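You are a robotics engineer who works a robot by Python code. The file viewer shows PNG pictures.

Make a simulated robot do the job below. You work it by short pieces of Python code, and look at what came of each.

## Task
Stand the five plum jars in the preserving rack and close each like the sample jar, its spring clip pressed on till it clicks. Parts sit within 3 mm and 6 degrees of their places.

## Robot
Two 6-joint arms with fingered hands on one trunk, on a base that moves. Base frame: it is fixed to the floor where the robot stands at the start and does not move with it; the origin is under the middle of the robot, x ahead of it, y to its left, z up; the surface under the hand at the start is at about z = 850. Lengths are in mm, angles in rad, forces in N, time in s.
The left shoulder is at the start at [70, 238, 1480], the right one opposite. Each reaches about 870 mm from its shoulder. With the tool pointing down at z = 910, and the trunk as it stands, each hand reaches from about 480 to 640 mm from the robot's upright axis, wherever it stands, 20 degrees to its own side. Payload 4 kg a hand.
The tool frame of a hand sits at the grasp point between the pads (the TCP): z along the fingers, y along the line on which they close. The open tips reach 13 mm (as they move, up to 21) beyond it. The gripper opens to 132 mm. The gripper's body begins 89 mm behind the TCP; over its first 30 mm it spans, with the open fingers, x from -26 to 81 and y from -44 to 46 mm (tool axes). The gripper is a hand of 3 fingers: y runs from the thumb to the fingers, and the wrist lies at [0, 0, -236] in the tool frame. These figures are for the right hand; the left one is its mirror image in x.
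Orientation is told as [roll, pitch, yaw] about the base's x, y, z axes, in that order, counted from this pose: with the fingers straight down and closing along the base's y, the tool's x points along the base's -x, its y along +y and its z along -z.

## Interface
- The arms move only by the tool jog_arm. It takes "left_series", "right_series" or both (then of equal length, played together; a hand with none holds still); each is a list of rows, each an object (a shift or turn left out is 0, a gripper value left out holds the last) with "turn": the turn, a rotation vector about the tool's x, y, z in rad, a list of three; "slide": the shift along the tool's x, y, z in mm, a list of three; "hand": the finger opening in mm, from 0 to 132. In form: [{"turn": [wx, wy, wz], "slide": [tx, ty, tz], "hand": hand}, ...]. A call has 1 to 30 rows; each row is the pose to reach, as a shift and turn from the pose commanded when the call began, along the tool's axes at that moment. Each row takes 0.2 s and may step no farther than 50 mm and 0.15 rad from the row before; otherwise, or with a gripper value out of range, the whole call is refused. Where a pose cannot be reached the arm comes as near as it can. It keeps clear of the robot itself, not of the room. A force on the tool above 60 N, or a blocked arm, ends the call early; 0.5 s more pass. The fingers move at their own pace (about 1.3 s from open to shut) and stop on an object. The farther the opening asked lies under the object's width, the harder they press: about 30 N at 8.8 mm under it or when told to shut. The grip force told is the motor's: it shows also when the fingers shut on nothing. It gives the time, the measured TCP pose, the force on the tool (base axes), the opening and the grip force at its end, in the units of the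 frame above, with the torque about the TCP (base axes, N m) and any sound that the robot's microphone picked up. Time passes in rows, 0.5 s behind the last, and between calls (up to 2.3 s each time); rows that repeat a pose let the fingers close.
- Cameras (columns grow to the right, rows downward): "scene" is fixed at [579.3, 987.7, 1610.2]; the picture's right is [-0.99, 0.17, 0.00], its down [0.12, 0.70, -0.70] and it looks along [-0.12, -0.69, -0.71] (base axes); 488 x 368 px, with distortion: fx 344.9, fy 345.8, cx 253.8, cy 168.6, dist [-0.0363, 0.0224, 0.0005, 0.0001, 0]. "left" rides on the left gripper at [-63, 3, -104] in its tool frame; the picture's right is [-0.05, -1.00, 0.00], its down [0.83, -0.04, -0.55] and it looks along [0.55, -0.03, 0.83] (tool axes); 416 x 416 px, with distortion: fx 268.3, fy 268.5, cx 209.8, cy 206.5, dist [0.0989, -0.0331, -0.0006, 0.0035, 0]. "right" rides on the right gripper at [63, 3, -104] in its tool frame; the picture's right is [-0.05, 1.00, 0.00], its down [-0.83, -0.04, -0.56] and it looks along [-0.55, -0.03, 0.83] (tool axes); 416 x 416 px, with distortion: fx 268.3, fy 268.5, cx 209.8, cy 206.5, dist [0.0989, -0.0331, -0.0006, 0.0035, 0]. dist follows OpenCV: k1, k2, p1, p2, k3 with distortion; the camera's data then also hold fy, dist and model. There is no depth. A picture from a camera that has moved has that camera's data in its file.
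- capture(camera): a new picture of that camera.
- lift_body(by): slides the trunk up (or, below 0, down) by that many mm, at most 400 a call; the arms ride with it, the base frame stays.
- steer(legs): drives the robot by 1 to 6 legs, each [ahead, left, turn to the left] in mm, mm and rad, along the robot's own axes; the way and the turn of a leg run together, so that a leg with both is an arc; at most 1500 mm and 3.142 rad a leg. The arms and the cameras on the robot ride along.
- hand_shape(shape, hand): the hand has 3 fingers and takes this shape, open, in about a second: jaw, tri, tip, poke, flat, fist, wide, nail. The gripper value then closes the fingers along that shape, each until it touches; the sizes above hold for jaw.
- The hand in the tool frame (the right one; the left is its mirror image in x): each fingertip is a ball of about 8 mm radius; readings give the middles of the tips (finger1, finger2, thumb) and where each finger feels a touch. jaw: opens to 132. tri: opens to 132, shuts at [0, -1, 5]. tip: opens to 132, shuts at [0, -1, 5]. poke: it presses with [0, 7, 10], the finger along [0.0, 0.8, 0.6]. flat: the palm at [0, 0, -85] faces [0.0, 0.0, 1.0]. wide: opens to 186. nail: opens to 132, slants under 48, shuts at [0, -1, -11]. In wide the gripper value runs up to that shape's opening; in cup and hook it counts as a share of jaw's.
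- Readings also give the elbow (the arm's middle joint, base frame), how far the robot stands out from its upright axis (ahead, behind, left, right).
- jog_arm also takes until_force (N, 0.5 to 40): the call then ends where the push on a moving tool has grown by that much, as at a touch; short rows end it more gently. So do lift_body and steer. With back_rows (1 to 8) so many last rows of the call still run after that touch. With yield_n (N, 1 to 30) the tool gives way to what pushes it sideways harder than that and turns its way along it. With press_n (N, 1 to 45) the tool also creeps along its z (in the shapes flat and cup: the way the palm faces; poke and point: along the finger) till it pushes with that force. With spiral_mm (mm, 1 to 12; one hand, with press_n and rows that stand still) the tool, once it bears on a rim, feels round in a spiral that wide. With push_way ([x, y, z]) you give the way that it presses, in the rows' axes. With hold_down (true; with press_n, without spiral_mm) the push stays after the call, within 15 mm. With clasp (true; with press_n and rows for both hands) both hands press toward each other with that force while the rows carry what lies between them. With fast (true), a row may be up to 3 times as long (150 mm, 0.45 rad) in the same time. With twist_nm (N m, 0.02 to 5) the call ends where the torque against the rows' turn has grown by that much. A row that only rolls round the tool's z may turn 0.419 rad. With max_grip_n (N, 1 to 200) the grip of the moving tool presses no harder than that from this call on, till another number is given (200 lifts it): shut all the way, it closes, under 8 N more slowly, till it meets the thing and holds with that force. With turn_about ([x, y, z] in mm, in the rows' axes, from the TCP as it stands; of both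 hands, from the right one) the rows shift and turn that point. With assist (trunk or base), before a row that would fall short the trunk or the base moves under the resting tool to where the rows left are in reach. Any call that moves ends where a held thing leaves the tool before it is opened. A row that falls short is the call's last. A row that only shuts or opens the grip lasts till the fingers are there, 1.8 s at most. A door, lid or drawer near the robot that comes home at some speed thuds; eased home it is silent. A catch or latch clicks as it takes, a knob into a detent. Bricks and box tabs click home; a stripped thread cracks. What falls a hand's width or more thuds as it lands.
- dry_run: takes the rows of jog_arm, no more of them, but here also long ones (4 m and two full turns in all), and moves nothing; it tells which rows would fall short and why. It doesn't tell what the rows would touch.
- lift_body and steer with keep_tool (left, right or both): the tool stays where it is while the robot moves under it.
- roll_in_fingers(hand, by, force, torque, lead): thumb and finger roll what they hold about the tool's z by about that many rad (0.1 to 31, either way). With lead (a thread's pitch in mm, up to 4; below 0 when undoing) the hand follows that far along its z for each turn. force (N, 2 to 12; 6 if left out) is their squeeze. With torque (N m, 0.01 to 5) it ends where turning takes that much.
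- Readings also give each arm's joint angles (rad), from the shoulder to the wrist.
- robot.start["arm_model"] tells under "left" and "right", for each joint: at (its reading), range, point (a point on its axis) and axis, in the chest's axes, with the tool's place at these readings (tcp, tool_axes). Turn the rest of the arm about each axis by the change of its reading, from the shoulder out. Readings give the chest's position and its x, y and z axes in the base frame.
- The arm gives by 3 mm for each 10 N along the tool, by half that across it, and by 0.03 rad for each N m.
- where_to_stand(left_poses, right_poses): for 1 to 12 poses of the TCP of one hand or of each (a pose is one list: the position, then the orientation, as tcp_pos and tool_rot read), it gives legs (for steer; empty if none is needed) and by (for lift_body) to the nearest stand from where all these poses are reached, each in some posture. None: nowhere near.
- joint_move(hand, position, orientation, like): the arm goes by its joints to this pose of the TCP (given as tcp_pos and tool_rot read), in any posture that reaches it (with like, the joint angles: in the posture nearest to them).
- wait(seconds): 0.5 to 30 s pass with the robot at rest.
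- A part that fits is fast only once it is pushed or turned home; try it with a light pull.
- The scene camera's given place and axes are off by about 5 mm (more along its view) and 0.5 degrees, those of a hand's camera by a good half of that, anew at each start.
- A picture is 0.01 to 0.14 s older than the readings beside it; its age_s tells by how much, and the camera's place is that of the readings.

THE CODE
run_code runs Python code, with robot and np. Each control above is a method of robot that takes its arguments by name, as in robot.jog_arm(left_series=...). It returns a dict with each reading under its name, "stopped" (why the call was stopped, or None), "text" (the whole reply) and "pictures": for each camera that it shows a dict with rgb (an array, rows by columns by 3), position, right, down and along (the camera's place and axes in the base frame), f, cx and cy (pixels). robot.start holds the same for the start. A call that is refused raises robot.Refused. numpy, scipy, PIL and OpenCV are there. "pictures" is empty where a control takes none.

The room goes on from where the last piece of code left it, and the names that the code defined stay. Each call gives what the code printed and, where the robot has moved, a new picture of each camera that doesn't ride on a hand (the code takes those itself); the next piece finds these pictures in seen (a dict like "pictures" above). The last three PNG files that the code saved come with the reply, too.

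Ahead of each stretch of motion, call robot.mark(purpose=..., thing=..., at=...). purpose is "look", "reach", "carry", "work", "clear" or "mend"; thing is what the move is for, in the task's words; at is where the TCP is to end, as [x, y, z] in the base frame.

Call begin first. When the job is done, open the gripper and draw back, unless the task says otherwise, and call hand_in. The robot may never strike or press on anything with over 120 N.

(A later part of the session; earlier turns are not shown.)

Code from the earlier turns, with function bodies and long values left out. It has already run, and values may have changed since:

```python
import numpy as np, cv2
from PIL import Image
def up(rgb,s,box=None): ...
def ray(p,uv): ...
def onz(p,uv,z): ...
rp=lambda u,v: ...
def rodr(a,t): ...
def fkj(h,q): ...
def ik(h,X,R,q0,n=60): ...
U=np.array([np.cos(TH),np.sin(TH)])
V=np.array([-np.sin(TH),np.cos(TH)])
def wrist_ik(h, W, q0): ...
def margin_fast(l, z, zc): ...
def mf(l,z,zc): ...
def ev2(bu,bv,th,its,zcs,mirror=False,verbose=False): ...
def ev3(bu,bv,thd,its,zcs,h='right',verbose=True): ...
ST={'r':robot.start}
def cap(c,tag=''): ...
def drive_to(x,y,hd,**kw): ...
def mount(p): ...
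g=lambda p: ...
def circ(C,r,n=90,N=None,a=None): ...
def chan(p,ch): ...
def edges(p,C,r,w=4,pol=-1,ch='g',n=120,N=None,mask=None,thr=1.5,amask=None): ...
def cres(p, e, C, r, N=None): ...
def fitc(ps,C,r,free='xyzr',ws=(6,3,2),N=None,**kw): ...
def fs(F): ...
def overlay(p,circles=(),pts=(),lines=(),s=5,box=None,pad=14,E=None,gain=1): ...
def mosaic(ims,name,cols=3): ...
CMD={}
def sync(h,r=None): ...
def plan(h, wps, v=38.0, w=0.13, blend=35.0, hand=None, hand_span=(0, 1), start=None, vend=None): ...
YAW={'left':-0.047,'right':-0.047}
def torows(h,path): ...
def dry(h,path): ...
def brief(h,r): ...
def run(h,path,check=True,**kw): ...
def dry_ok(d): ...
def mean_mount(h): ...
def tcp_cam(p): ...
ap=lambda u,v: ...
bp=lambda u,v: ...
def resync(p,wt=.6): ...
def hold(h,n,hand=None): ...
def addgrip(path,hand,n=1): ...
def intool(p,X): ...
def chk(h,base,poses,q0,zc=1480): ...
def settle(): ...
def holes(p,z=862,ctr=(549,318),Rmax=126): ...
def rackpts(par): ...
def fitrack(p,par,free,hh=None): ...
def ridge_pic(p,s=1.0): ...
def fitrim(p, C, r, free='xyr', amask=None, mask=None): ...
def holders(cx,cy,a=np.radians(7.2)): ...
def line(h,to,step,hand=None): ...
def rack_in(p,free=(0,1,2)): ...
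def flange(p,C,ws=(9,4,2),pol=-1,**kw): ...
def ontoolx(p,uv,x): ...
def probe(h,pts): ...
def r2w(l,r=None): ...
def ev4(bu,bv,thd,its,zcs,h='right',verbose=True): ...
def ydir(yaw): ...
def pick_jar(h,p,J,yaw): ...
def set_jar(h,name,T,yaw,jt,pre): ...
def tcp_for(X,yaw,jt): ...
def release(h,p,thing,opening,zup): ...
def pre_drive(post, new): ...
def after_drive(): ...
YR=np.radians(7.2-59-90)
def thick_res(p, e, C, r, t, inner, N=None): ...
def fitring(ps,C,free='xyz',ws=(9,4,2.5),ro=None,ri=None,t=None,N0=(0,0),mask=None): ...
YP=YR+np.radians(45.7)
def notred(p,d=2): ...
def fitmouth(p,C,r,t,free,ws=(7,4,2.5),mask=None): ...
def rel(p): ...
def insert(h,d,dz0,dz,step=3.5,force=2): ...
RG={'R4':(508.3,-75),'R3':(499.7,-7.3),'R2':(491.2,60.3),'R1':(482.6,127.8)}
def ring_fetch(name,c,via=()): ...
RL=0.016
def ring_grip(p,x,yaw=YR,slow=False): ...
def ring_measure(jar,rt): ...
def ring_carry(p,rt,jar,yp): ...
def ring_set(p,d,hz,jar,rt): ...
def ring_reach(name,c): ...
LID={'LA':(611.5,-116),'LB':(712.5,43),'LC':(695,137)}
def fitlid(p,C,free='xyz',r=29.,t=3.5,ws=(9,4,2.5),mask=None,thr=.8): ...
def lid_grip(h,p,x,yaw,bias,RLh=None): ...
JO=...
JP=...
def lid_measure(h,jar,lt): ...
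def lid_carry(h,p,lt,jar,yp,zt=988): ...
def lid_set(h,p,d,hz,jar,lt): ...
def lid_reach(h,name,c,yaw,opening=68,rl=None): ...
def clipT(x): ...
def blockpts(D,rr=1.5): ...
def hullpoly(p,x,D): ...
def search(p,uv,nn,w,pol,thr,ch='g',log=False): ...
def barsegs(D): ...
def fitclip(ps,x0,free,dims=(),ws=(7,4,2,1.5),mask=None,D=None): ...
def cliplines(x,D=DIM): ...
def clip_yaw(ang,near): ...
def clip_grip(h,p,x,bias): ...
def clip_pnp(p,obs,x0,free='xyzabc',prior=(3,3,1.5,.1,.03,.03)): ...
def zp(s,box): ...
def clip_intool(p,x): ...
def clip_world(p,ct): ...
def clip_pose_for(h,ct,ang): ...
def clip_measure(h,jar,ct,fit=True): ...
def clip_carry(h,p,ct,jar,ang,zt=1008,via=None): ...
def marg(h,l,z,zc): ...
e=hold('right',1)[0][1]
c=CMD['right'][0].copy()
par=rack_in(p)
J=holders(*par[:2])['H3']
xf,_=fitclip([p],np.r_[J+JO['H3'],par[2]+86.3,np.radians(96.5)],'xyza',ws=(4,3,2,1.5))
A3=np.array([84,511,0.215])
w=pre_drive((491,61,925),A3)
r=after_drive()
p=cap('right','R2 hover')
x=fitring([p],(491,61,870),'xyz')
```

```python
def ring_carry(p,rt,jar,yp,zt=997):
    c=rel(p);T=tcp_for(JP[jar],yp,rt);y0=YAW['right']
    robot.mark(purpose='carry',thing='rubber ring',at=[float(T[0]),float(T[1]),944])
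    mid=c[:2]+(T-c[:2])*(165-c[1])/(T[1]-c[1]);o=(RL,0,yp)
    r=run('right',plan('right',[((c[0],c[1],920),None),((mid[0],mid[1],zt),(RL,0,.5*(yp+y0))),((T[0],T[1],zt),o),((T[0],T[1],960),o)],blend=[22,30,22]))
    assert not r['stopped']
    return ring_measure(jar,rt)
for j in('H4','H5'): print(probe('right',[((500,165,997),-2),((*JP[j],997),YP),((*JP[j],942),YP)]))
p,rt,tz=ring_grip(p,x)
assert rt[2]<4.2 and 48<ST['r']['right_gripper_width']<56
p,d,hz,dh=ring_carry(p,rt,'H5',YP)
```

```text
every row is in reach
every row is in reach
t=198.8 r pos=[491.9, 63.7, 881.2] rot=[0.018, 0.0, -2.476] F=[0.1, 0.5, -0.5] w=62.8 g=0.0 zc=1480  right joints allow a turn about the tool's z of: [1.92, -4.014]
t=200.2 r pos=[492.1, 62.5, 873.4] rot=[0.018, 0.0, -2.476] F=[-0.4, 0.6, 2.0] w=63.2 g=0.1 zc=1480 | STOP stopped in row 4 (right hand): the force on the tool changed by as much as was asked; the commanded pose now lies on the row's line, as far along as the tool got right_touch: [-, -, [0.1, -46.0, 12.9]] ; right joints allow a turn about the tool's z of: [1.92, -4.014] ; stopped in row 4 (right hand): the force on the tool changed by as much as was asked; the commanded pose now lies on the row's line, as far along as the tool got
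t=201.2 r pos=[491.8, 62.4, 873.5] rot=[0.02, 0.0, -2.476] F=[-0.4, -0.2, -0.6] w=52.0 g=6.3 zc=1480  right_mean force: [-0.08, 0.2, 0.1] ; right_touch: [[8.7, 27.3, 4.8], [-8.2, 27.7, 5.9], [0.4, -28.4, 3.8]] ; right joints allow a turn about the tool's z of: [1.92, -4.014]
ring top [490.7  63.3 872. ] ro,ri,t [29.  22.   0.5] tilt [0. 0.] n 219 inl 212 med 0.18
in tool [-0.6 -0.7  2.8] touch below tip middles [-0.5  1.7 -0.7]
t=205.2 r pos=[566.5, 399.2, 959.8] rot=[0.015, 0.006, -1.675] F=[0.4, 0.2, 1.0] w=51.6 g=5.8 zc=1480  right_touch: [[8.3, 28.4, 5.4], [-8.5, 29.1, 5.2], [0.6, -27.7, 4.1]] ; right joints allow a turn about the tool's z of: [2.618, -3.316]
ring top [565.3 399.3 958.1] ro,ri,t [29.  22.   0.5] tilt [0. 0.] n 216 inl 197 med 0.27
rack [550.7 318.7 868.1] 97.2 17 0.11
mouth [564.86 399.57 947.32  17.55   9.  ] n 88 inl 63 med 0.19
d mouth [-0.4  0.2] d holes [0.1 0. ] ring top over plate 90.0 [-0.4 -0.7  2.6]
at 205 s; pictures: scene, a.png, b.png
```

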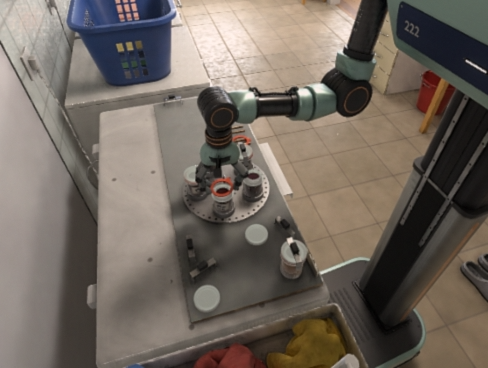

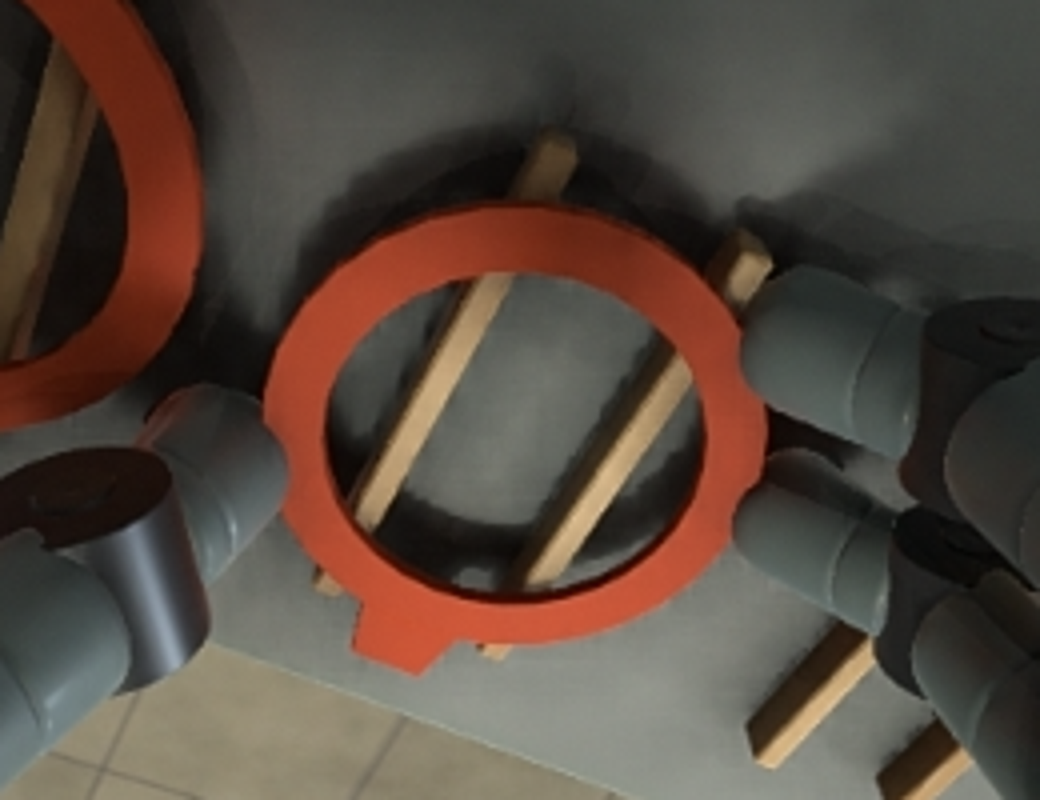

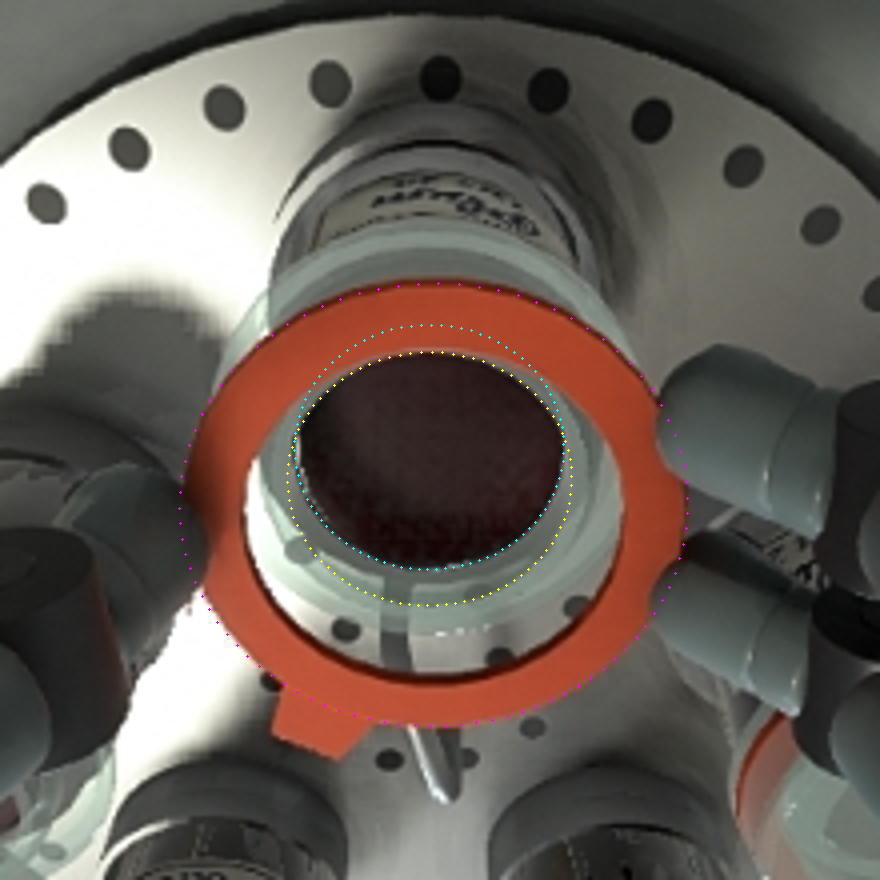

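```python
p,d,hz=ring_set(p,(d+dh)/2,hz,'H5',rt)
assert hz<74.5 and np.linalg.norm(d)<2
Image.open('b.png').save('c.png')
c=release('right',p,'rubber ring',64,0)
X=RG['R1'];robot.mark(purpose='reach',thing='rubber ring',at=[X[0],X[1],874])
r=run('right',plan('right',[((c[0],c[1],997),None),((497,160,995),(RL,0,YR+.12)),((X[0],X[1],900),(RL,0,YR))],blend=[20,28],hand=63))
p=cap('right','R1 hover');x=fitring([p],(X[0],X[1],870),'xyz')
assert np.linalg.norm(x[:2]-X)<6 and abs(x[2]-870.3)<3
p,rt,tz=ring_grip(p,x)
assert rt[2]<4.2 and 48<ST['r']['right_gripper_width']<56
def ring_carry(p,rt,jar,yp,zt=997):
    c=rel(p);T=tcp_for(JP[jar],yp,rt);y0=YAW['right']
    robot.mark(purpose='carry',thing='rubber ring',at=[float(T[0]),float(T[1]),944])
    o=(RL,0,yp)
    r=run('right',plan('right',[((c[0],c[1],925),None),((c[0]-2,c[1]+30,zt),(RL,0,.3*yp+.7*y0)),((T[0],T[1],zt),o),((T[0],T[1],960),o)],blend=[22,28,20]))
    assert not r['stopped']
    return ring_measure(jar,rt)
p,d,hz,dh=ring_carry(p,rt,'H4',YP)
```

```text
t=207.1 r pos=[566.9, 398.6, 943.8] rot=[0.015, 0.006, -1.675] F=[0.5, 0.6, 0.5] w=51.4 g=5.5 zc=1480 | STOP stopped in row 6 (right hand): the force on the tool changed by as much as was asked; the commanded pose now lies on the row's line, as far along as the tool got right_touch: [[9.4, 27.0, 5.8], [-8.1, 28.0, 5.2], [-0.2, -28.2, 5.9]] ; right joints allow a turn about the tool's z of: [2.618, -3.316] ; stopped in row 6 (right hand): the force on the tool changed by as much as was asked; the commanded pose now lies on the row's line, as far along as the tool got
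ring top [566.  399.3 942. ] ro,ri,t [29.  22.   0.5] tilt [0. 0.] n 202 inl 153 med 0.28
rack [551.5 318.6 868.1] 97.2 19 0.22
mouth [566.09 399.41 947.29  17.55   9.  ] n 114 inl 85 med 0.24
d mouth [0.1 0.1] d holes [ 0.2 -0. ] ring top over plate 73.9 [-0.2 -1.1  2.5]
t=208.2 r pos=[566.9, 398.6, 943.6] rot=[0.015, 0.006, -1.675] F=[0.2, 0.2, -0.4] w=62.9 g=0.1 zc=1480  right_mean force: [-0.23, -0.3, 0.45] ; right joints allow a turn about the tool's z of: [2.618, -3.316]
t=211.7 r pos=[482.8, 130.2, 900.8] rot=[0.015, 0.002, -2.476] F=[0.0, -0.2, -0.8] w=62.8 g=0.0 zc=1479  right joints allow a turn about the tool's z of: [1.745, -4.189]
ring top [482.7 132.  870.4] ro,ri,t [29.  22.   0.5] tilt [0. 0.] n 233 inl 232 med 0.12
t=212.6 r pos=[483.2, 130.4, 879.7] rot=[0.015, 0.002, -2.476] F=[-0.4, -0.2, 0.0] w=62.8 g=0.1 zc=1479  right joints allow a turn about the tool's z of: [1.745, -4.014]
t=214.1 r pos=[482.3, 133.1, 874.5] rot=[0.013, 0.002, -2.476] F=[-1.2, -0.3, 1.4] w=63.4 g=0.1 zc=1479 | STOP stopped in row 4 (right hand): the force on the tool changed by as much as was asked; the commanded pose now lies on the row's line, as far along as the tool got right_touch: [-, -, [-1.7, -46.0, 13.6]] ; right joints allow a turn about the tool's z of: [1.745, -4.014] ; stopped in row 4 (right hand): the force on the tool changed by as much as was asked; the commanded pose now lies on the row's line, as far along as the tool got
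t=215.2 r pos=[482.0, 132.6, 874.2] rot=[0.013, 0.002, -2.476] F=[0.3, -0.3, 0.8] w=51.7 g=5.6 zc=1479  right_mean force: [-0.2, 0.61, 1.67] ; right_touch: [[8.6, 28.0, 4.9], [-7.9, 27.9, 4.7], [0.2, -30.4, 6.4]] ; right joints allow a turn about the tool's z of: [1.745, -4.014]
ring top [481.6 132.6 871.9] ro,ri,t [29.  22.   0.5] tilt [0. 0.] n 219 inl 215 med 0.20
in tool [-0.4 -1.   3. ] touch below tip middles [-0.2 -1.1  2. ]
t=217.8 r pos=[479.7, 360.1, 958.1] rot=[0.015, -0.005, -1.678] F=[0.3, -0.4, -0.4] w=51.4 g=5.8 zc=1480  right_touch: [[7.7, 28.1, 5.1], [-7.4, 27.7, 5.0], [0.0, -27.0, 3.8]] ; right joints allow a turn about the tool's z of: [2.618, -3.316]
ring top [480.  359.3 954.7] ro,ri,t [29.  22.   0.5] tilt [0. 0.] n 218 inl 214 med 0.19
rack [550.8 319.1 868.2] 97.2 14 0.19
mouth [478.26 359.53 947.45  17.55   9.  ] n 110 inl 82 med 0.19
d mouth [-1.8  0.2] d holes [-1.1  0. ] ring top over plate 86.4 [-0.6 -0.8  3.8]
at 218 s; pictures: scene, c.png, a.png, b.png
```

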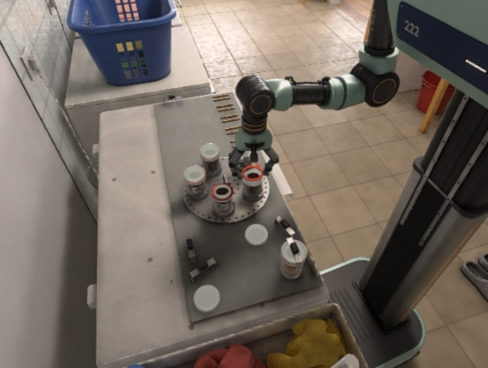

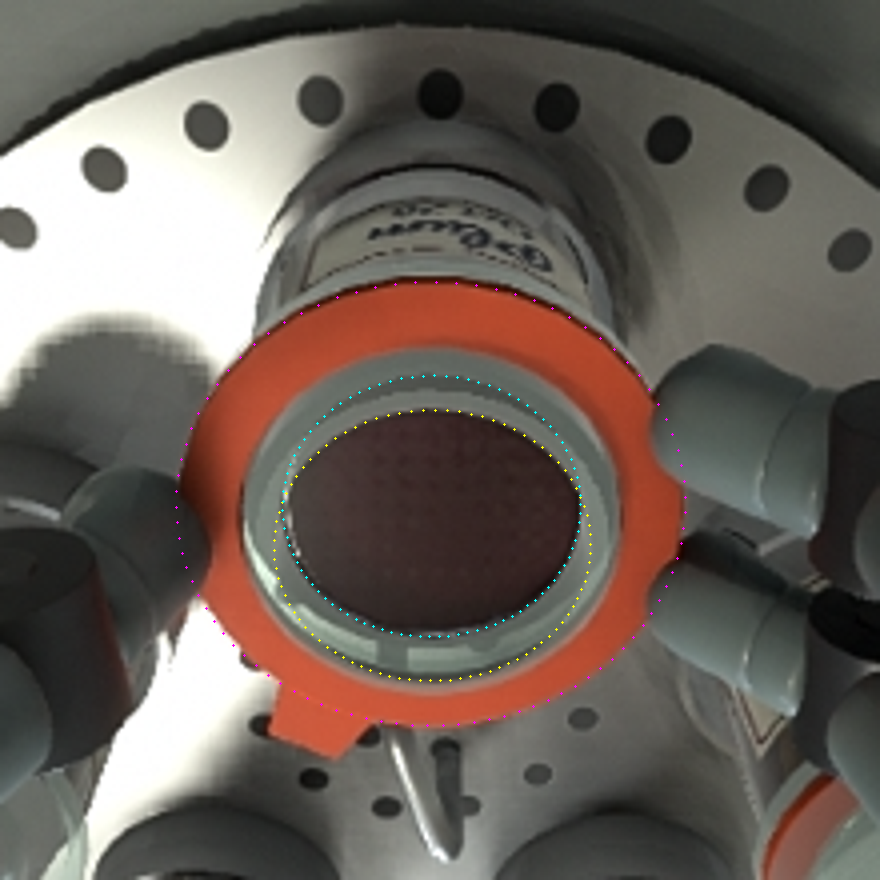

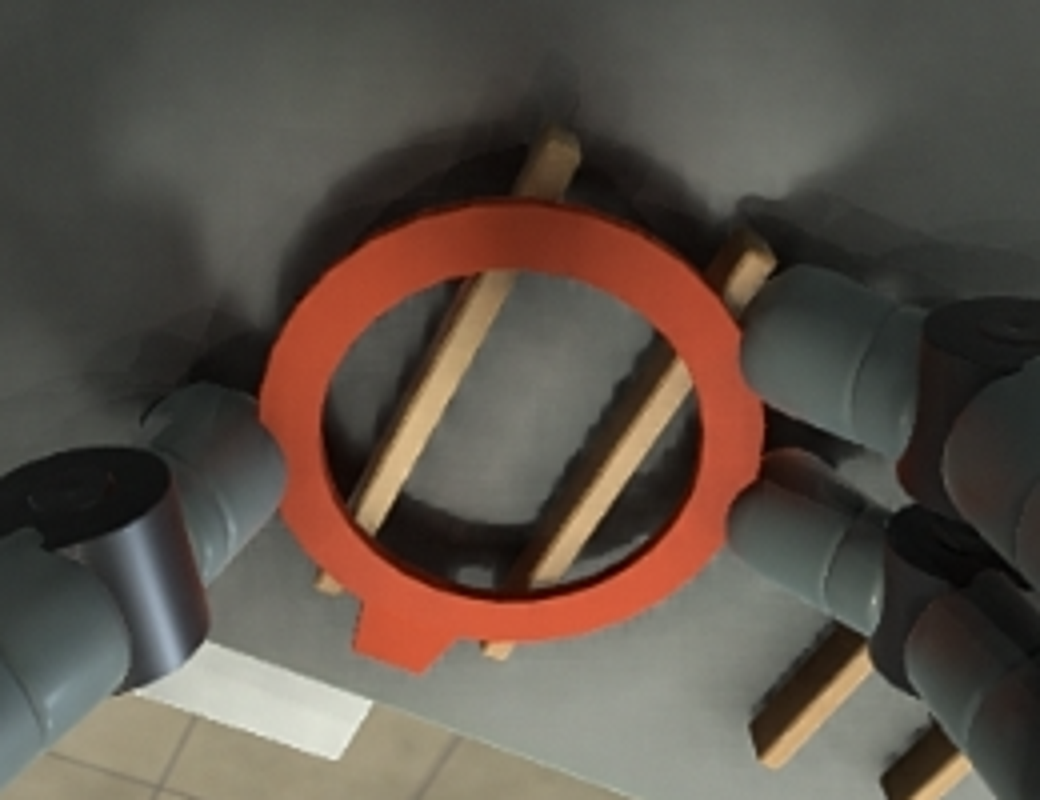

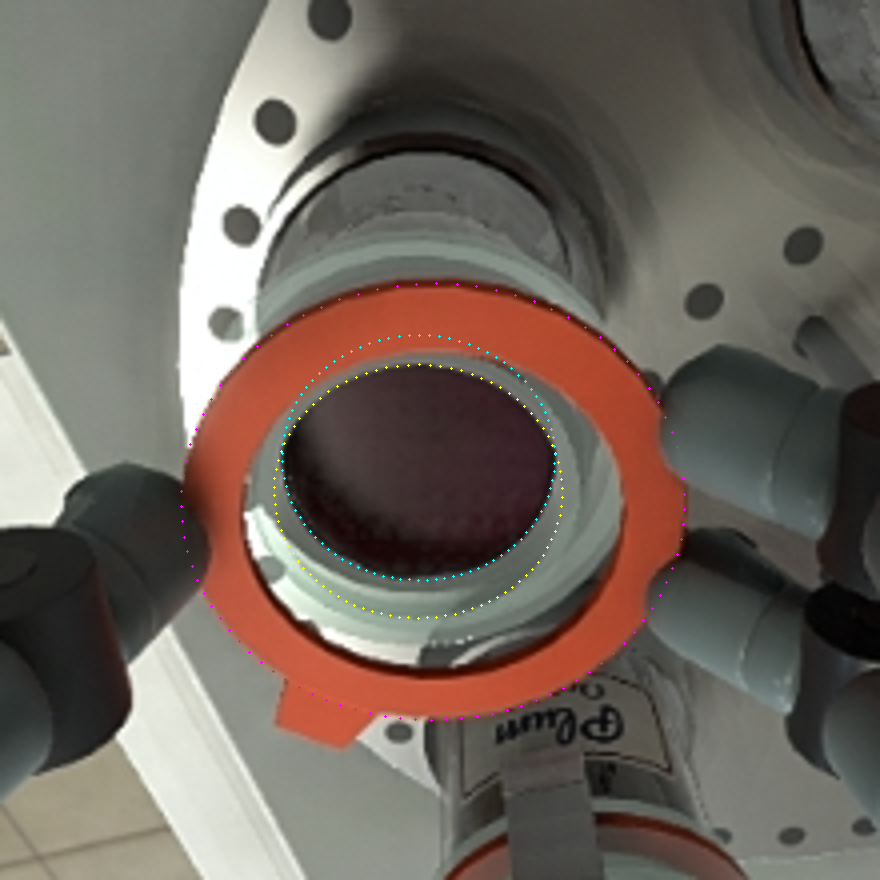

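```python
p,d,hz=ring_set(p,(d+dh)/2,hz,'H4',rt);pR1s=p
q=cap('left','A3');up(q['rgb'],2).save('l.png')
print(onz(q,[(3,3),(3,100),(3,200),(100,3)],0).round())
itC=dict(LD=(493.5,493),LE=(631,640),C3=(660,512),C4=(637,575),C5=(415,487),H1=JP['H1'],H4=JP['H4'],H5=JP['H5'])
_=ev4(142,672,8,itC,[1480])
```

```text
t=219.8 r pos=[479.1, 359.1, 942.9] rot=[0.015, -0.005, -1.678] F=[0.8, -0.6, 1.5] w=50.8 g=6.1 zc=1480 | STOP stopped in row 6 (right hand): the force on the tool changed by as much as was asked; the commanded pose now lies on the row's line, as far along as the tool got right_touch: [[9.0, 27.7, 4.2], [-8.4, 27.8, 5.9], [0.4, -27.6, 3.3]] ; right joints allow a turn about the tool's z of: [2.618, -3.316] ; stopped in row 6 (right hand): the force on the tool changed by as much as was asked; the commanded pose now lies on the row's line, as far along as the tool got
ring top [478.3 359.9 940.3] ro,ri,t [29.  22.   0.5] tilt [0. 0.] n 195 inl 174 med 0.27
rack [550.4 319.2 867.8] 97.2 11 0.13
mouth [478.51 359.96 946.97  17.55   9.  ] n 117 inl 85 med 0.19
d mouth [0.3 0. ] d holes [ 0.3 -0.5] ring top over plate 72.5 [-0.5 -0.9  3.3]
[[ 336. 1705.    0.]
 [   7. 1753.    0.]
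 [-497. 1820.    0.]
 [ 427. 1397.    0.]]
base [ 55. 685.] 0.268 [1480]
LD [ 372. -301.]  0.25 q6  
LE [ 544. -195.]  0.08 body
C3 [ 538. -326.]  0.33 body
C4 [ 532. -260.]  0.21 body
C5 [ 295. -286.]  0.30 q6  
H1 [ 464. -495.]  0.37 q6  
H4 [ 323. -426.]  0.43 sv  
H5 [ 418. -410.]  0.29 q6
at 220 s; pictures: scene, b.png, l.png
```

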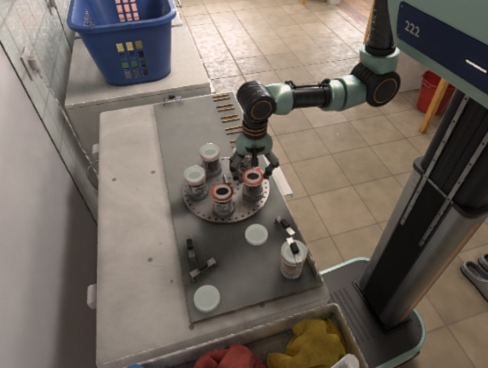

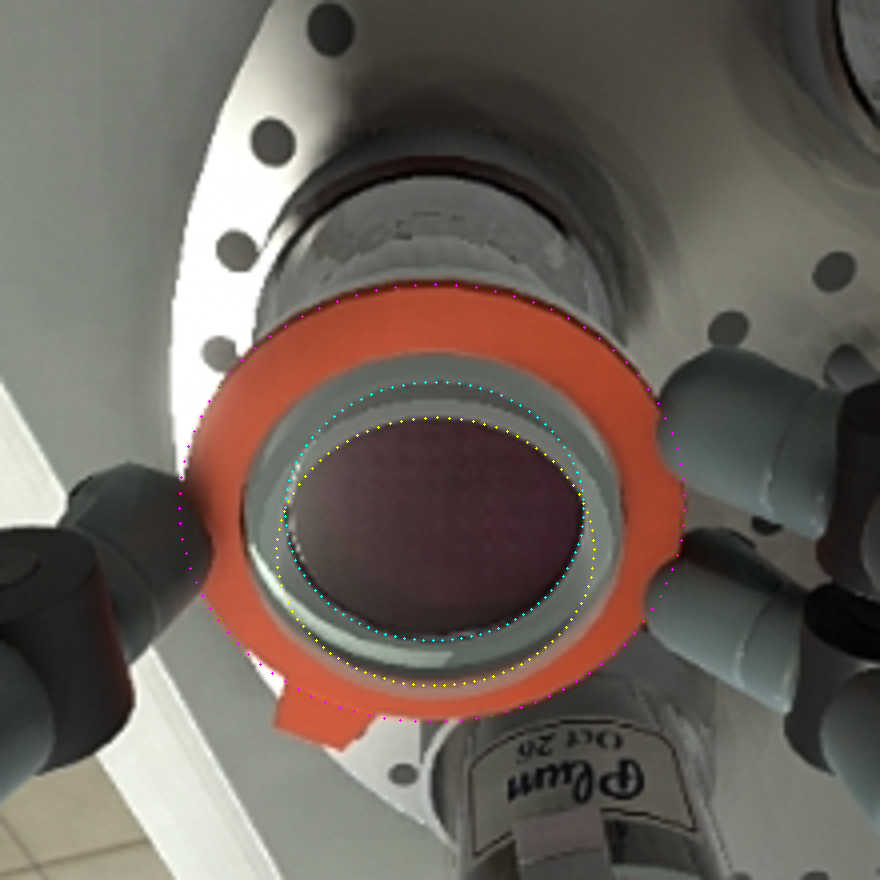

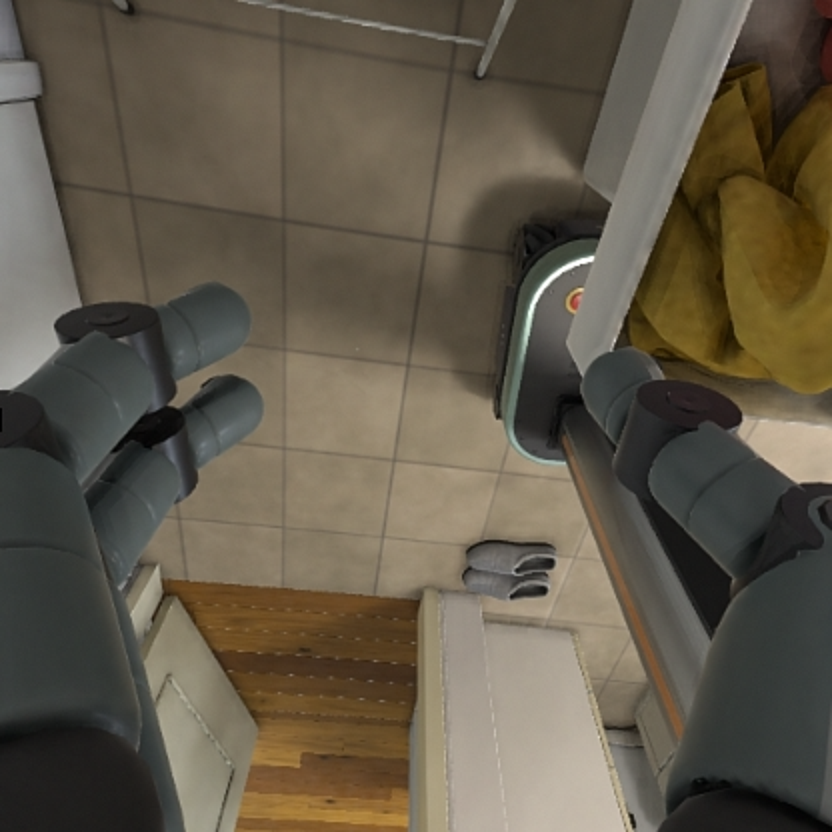

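```python
F_=onz(q,[(240.5,37.5),(63.5,5),(293,86)],0);print(F_.round(),(F_[:,:2]@U).round())
print('left cam u now',q['position'][:2]@U, 'hand u now',np.array(ST['r']['left_tcp_pos'][:2])@U)
C4s=np.array([52,692,0.275]);lt_=np.array(ST['r']['left_tcp_pos']);bx,by,hd=ST['r']['robot x, y, heading']
a=C4s[2]-hd;d_=lt_[:2]-[bx,by];new=C4s[:2]+np.array([[np.cos(a),-np.sin(a)],[np.sin(a),np.cos(a)]])@d_;print(new,new@U,C4s[:2]@U)
# leg direction: where would the leg be at hand height if it leans within its own u-z plane
for uv in[(256,1)]:
    d=ray(q,uv)[0];o=q['position'];v0=F_[0,:2]@V;t=(v0-o[:2]@V)/(d[:2]@V);X=o+d*t;print(X.round(),X[:2]@U)
```

```text
[[ 465.  911.    0.]
 [ 387. 1514.    0.]
 [ 369.  660.    0.]] [578. 577. 451.]
left cam u now 604.877598333648 hand u now 543.5695821956446
[ 357.31761828 1211.17845869] 509.0023185230645 139.9089238258258
[552. 922. 249.] 665.0665495839529
at 220 s; pictures: none, as the robot has not moved
```

```python
assert hz<74.5
c=release('right',pR1s,'rubber ring',68,0)
LID.update(LD=(493.3,492.5),LE=(631,640))
robot.mark(purpose='reach',thing='glass lid',at=[493.3,492.5,874])
r=run('right',plan('right',[((c[0],c[1],975),None),((c[0]+18,c[1]-20,998),(RL,0,-1.78))],blend=15,v=30))
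drive_to(*C4s);r=after_drive();brief('right',r);print(r['left_tcp_pos'],r['left_ft_force'])
p=cap('right','C');pC=p;up(p['rgb'],2.5).save('r.png')
q=cap('left','C');up(q['rgb'],1.6).save('l.png')
```

```text
t=221.0 r pos=[478.9, 359.3, 942.6] rot=[0.017, -0.005, -1.678] F=[0.7, -0.3, 0.0] w=67.0 g=0.0 zc=1480  right_mean force: [0.1, -0.12, 0.49] ; right joints allow a turn about the tool's z of: [2.618, -3.316]
t=222.2 r pos=[496.0, 340.7, 998.0] rot=[0.017, -0.004, -1.779] F=[-0.1, 0.4, 0.3] w=67.3 g=0.0 zc=1480  right joints allow a turn about the tool's z of: [2.443, -3.316]
leg [ 15.737 186.798   0.059]
[54.4, 689.7, 0.275]
t=224.9 r pos=[477.2, 550.4, 998.4] rot=[0.018, -0.002, -1.715] F=[0.2, -0.2, -1.0] w=67.3 g=0.1 zc=1479  right_mean force: [0.34, -0.03, -0.02]
[356.9, 1210.7, 1058.8] [0.6, -0.7, -0.1]
at 225 s; pictures: scene, r.png, l.png
```

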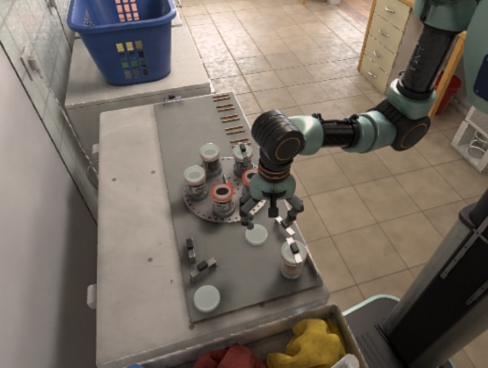

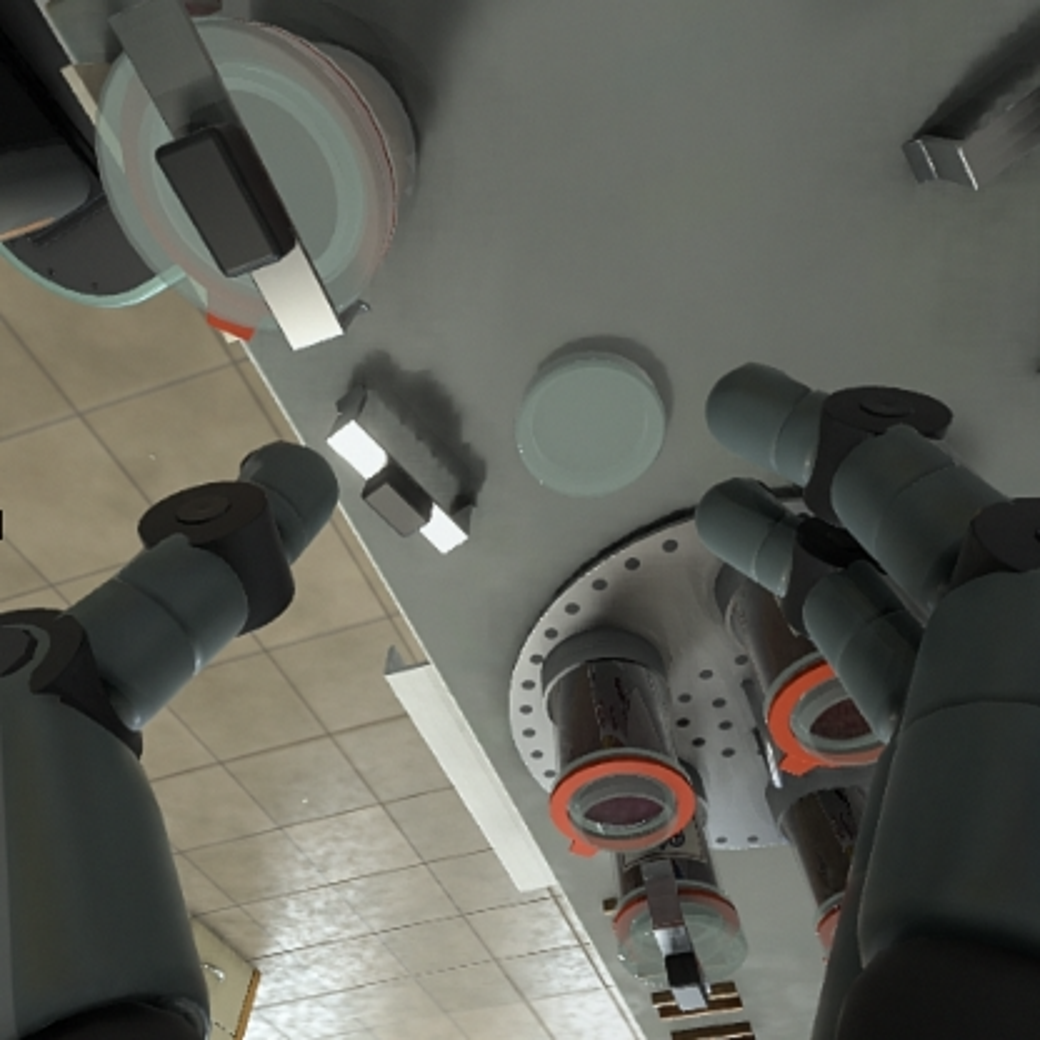

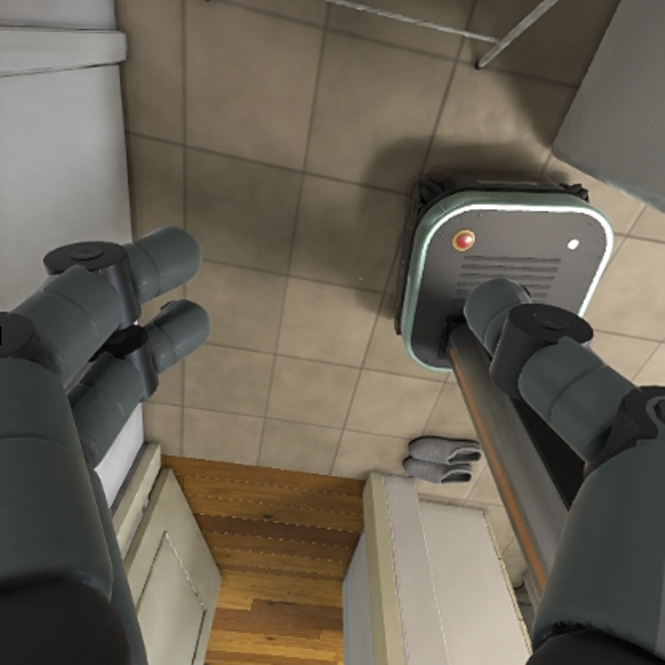

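```python
x5=np.r_[onz(pC,rp(398,489),888),np.radians(120)];xC5,_=fitclip([pC],x5,'xya')
xs_,_=fitclip([pC],np.r_[429.5,599.5,946.5,np.radians(96)],'xyza')
YD=-1.72;rel(pC)
r=run('right',plan('right',[((491,500,968),(RL,0,YD)),((493.3,492.5,905),(RL,0,YD))],blend=30))
p=cap('right','LD hover');x,e=fitlid(p,(493.3,492.5,870),t=0)
assert np.linalg.norm(x[:2]-LID['LD'])<7 and abs(x[2]-870)<3.5
p,lt=lid_grip('right',p,x,YD,[-.7,0,0])
assert 48<ST['r']['right_gripper_width']<56 and lt[2]<5.3
p,d,hz,dr=lid_carry('right',p,lt,'H4',YD,zt=985)
```

```text
clip [419.8 491.3 888. ] deg [115.4   0.    0. ] {} n 140 inl 120 med 0.27
clip [430.7 599.6 952.5] deg [97.5  0.   0. ] {} n 110 inl 101 med 0.26
t=226.3 r pos=[493.2, 491.4, 903.8] rot=[0.018, 0.0, -1.715] F=[-0.2, 0.5, 0.0] w=67.3 g=0.0 zc=1479  right joints allow a turn about the tool's z of: [2.443, -3.491]
lid top [493.  491.5 868.8  29.    0. ] n 120 inl 118 med 0.11
t=227.3 r pos=[491.7, 492.4, 880.6] rot=[0.018, -0.002, -1.715] F=[-0.2, -0.1, 0.0] w=67.3 g=0.0 zc=1479  right joints allow a turn about the tool's z of: [2.443, -3.316]
t=228.7 r pos=[492.3, 492.9, 874.7] rot=[0.016, 0.0, -1.715] F=[0.0, 0.3, 0.1] w=67.2 g=0.1 zc=1479 | STOP stopped in row 5 (right hand): the force on the tool changed by as much as was asked; the commanded pose now lies on the row's line, as far along as the tool got right joints allow a turn about the tool's z of: [2.443, -3.316] ; stopped in row 5 (right hand): the force on the tool changed by as much as was asked; the commanded pose now lies on the row's line, as far along as the tool got
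t=229.8 r pos=[491.9, 493.0, 874.9] rot=[0.018, 0.0, -1.715] F=[0.1, 0.3, 0.3] w=50.6 g=10.2 zc=1479  right_mean force: [0.26, -0.17, 0.31] ; right_touch: [[8.8, 27.6, 4.7], [-9.7, 27.7, 5.5], [0.0, -27.9, 4.2]] ; right joints allow a turn about the tool's z of: [2.443, -3.316]
lid top [492.2 491.9 870.8  29.    0. ] n 97 inl 88 med 0.35
in tool [-1.1 -0.4  4.3] [[12.9, 32.7, 4.7], [-11.5, 33.9, 5.9], [-0.4, -33.6, 4.0]]
t=231.7 r pos=[479.7, 360.5, 966.2] rot=[0.016, 0.001, -1.724] F=[0.7, 0.1, -0.4] w=50.5 g=10.2 zc=1480  right_touch: [[8.9, 27.9, 4.5], [-10.1, 27.8, 6.0], [0.5, -27.9, 4.3]] ; right joints allow a turn about the tool's z of: [2.269, -3.665]
rack [550.1 319.  868.7] 97.2 10 0.13
lid top [477.4 359.8 963.6  29.    0. ] n 87 inl 70 med 0.36
d holes [ 0.7 -0.4] d ring [0.2 0.6] 44 lid shift [-0.1  0.1] lid rim over plate 94.9
at 232 s; pictures: scene, a.png, b.png
```

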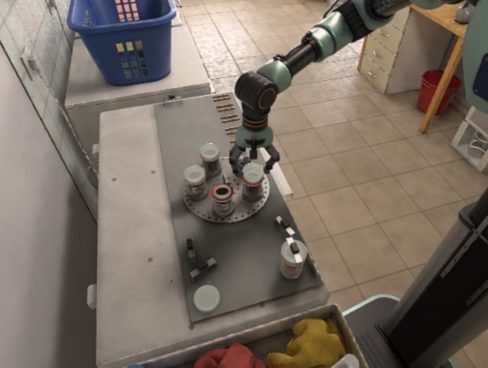

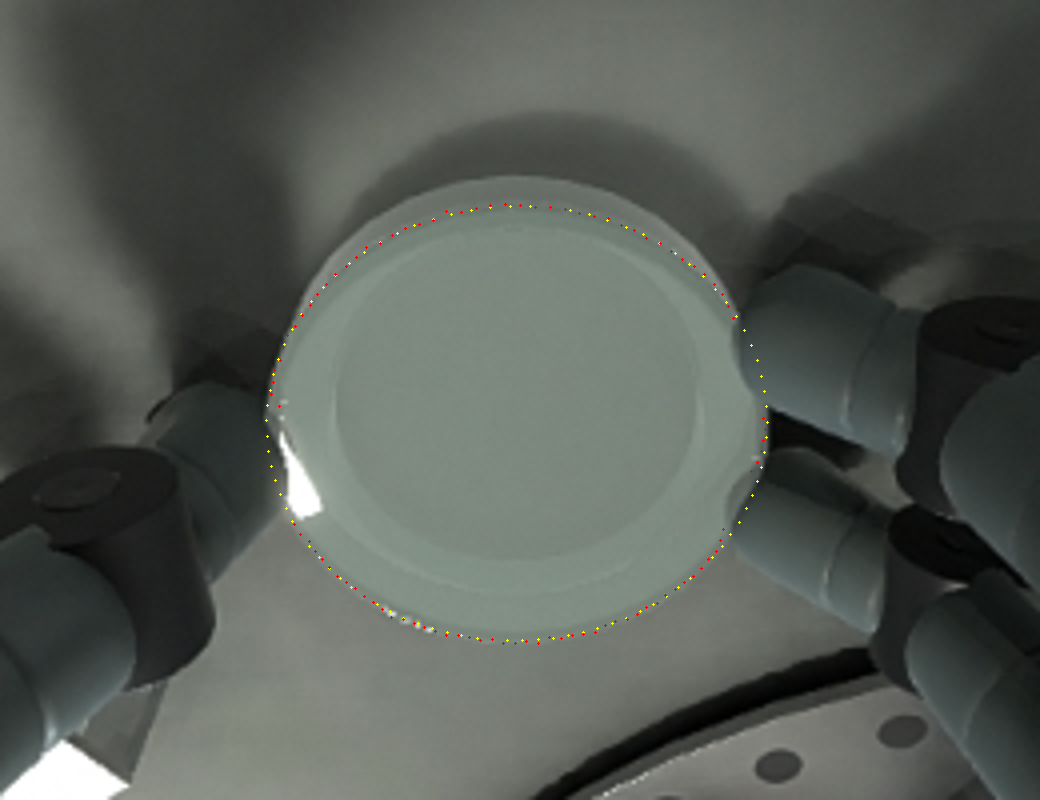

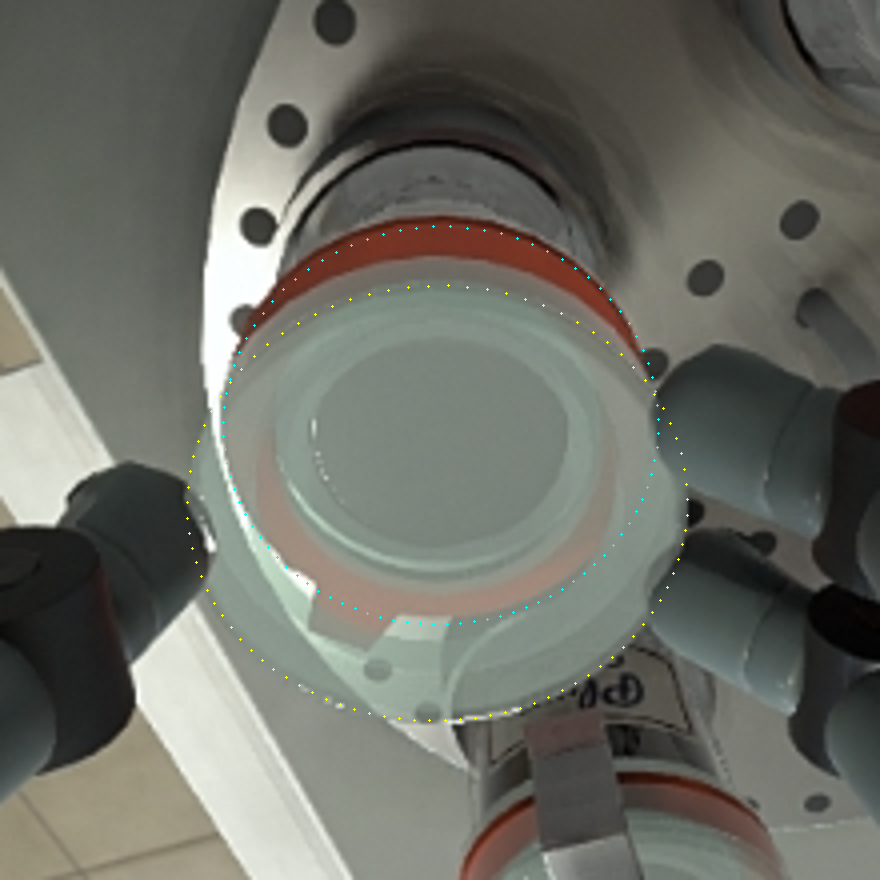

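```python
p,d,hz,dr=lid_set('right',p,(d+dr)/2,hz,'H4',lt)
assert hz<84.3
Image.open('b.png').save('c.png')
c=release('right',p,'glass lid',67,0)
p,x=lid_reach('right','LE',c,-1.45);pLE=p
p,lt=lid_grip('right',p,x,-1.45,[-.7,0,0])
assert 48<ST['r']['right_gripper_width']<56 and lt[2]<5.3
p,d,hz,dr=lid_carry('right',p,lt,'H5',-1.45,zt=985)
```

```text
t=233.7 r pos=[480.0, 359.0, 953.8] rot=[0.018, 0.0, -1.724] F=[0.4, 0.4, 1.5] w=50.6 g=10.2 zc=1480 | STOP stopped in row 6 (right hand): the force on the tool changed by as much as was asked; the commanded pose now lies on the row's line, as far along as the tool got right_touch: [[9.3, 27.4, 4.1], [-9.9, 28.3, 6.3], [0.2, -28.0, 3.6]] ; right joints allow a turn about the tool's z of: [2.269, -3.665] ; stopped in row 6 (right hand): the force on the tool changed by as much as was asked; the commanded pose now lies on the row's line, as far along as the tool got
rack [551.  319.2 866.5] 97.2 12 0.12
lid top [479.2 359.4 947.7  29.    0. ] n 85 inl 51 med 0.68
d holes [-0.1  0.3] d ring [-0.1  1.6] 38 lid shift [-0.1  0.3] lid rim over plate 81.2
t=234.9 r pos=[479.7, 359.2, 953.7] rot=[0.018, 0.0, -1.724] F=[-0.1, -0.3, -0.4] w=65.8 g=0.1 zc=1480  right_mean force: [0.25, 0.03, 0.6] ; right joints allow a turn about the tool's z of: [2.269, -3.665]
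t=238.4 r pos=[631.1, 640.0, 905.5] rot=[0.012, 0.0, -1.45] F=[-0.2, -0.1, -0.1] w=67.4 g=0.1 zc=1480  right joints allow a turn about the tool's z of: [2.793, -3.142]
lid top [630.5 640.1 868.4  29.    0. ] n 120 inl 118 med 0.12
t=239.7 r pos=[629.9, 640.9, 881.1] rot=[0.012, 0.0, -1.45] F=[0.3, -0.2, -0.3] w=67.4 g=0.1 zc=1480  right joints allow a turn about the tool's z of: [2.793, -3.142]
t=241.2 r pos=[629.1, 640.7, 873.5] rot=[0.012, 0.0, -1.45] F=[0.1, 0.9, 0.7] w=67.3 g=0.2 zc=1480 | STOP stopped in row 5 (right hand): the force on the tool changed by as much as was asked; the commanded pose now lies on the row's line, as far along as the tool got right joints allow a turn about the tool's z of: [2.793, -3.142] ; stopped in row 5 (right hand): the force on the tool changed by as much as was asked; the commanded pose now lies on the row's line, as far along as the tool got
t=242.2 r pos=[629.0, 640.8, 873.8] rot=[0.012, 0.0, -1.45] F=[0.5, -0.3, -0.1] w=51.2 g=10.1 zc=1480  right_mean force: [-0.12, 0.14, 0.88] ; right_touch: [[9.2, 28.2, 5.9], [-9.1, 27.2, 5.4], [-0.3, -29.0, 4.6]] ; right joints allow a turn about the tool's z of: [2.793, -3.142]
lid top [630.  640.2 870.3  29.    0. ] n 102 inl 87 med 0.36
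in tool [-1.  -0.8  4.2] [[11.5, 33.3, 5.2], [-12.0, 32.8, 4.9], [0.4, -34.9, 3.3]]
t=243.3 r pos=[631.5, 632.0, 913.0] rot=[0.012, 0.0, -1.45] F=[0.2, 0.2, -0.6] w=39.5 g=0.1 zc=1480 | STOP stopped in row 4 (right hand): the held thing left the tool; the commanded pose is now the measured one right joints allow a turn about the tool's z of: [2.793, -3.142] ; stopped in row 4 (right hand): the held thing left the tool; the commanded pose is now the measured one
Traceback (most recent call last):
  File "code94", line 9, in <module>
    p,d,hz,dr=lid_carry('right',p,lt,'H5',-1.45,zt=985)
              ~~~~~~~~~^^^^^^^^^^^^^^^^^^^^^^^^^^^^^^^^
  File "code73", line 20, in lid_carry
    assert not r['stopped']
           ^^^^^^^^^^^^^^^^
AssertionError
at 243 s; pictures: scene, b.png, c.png, a.png
```

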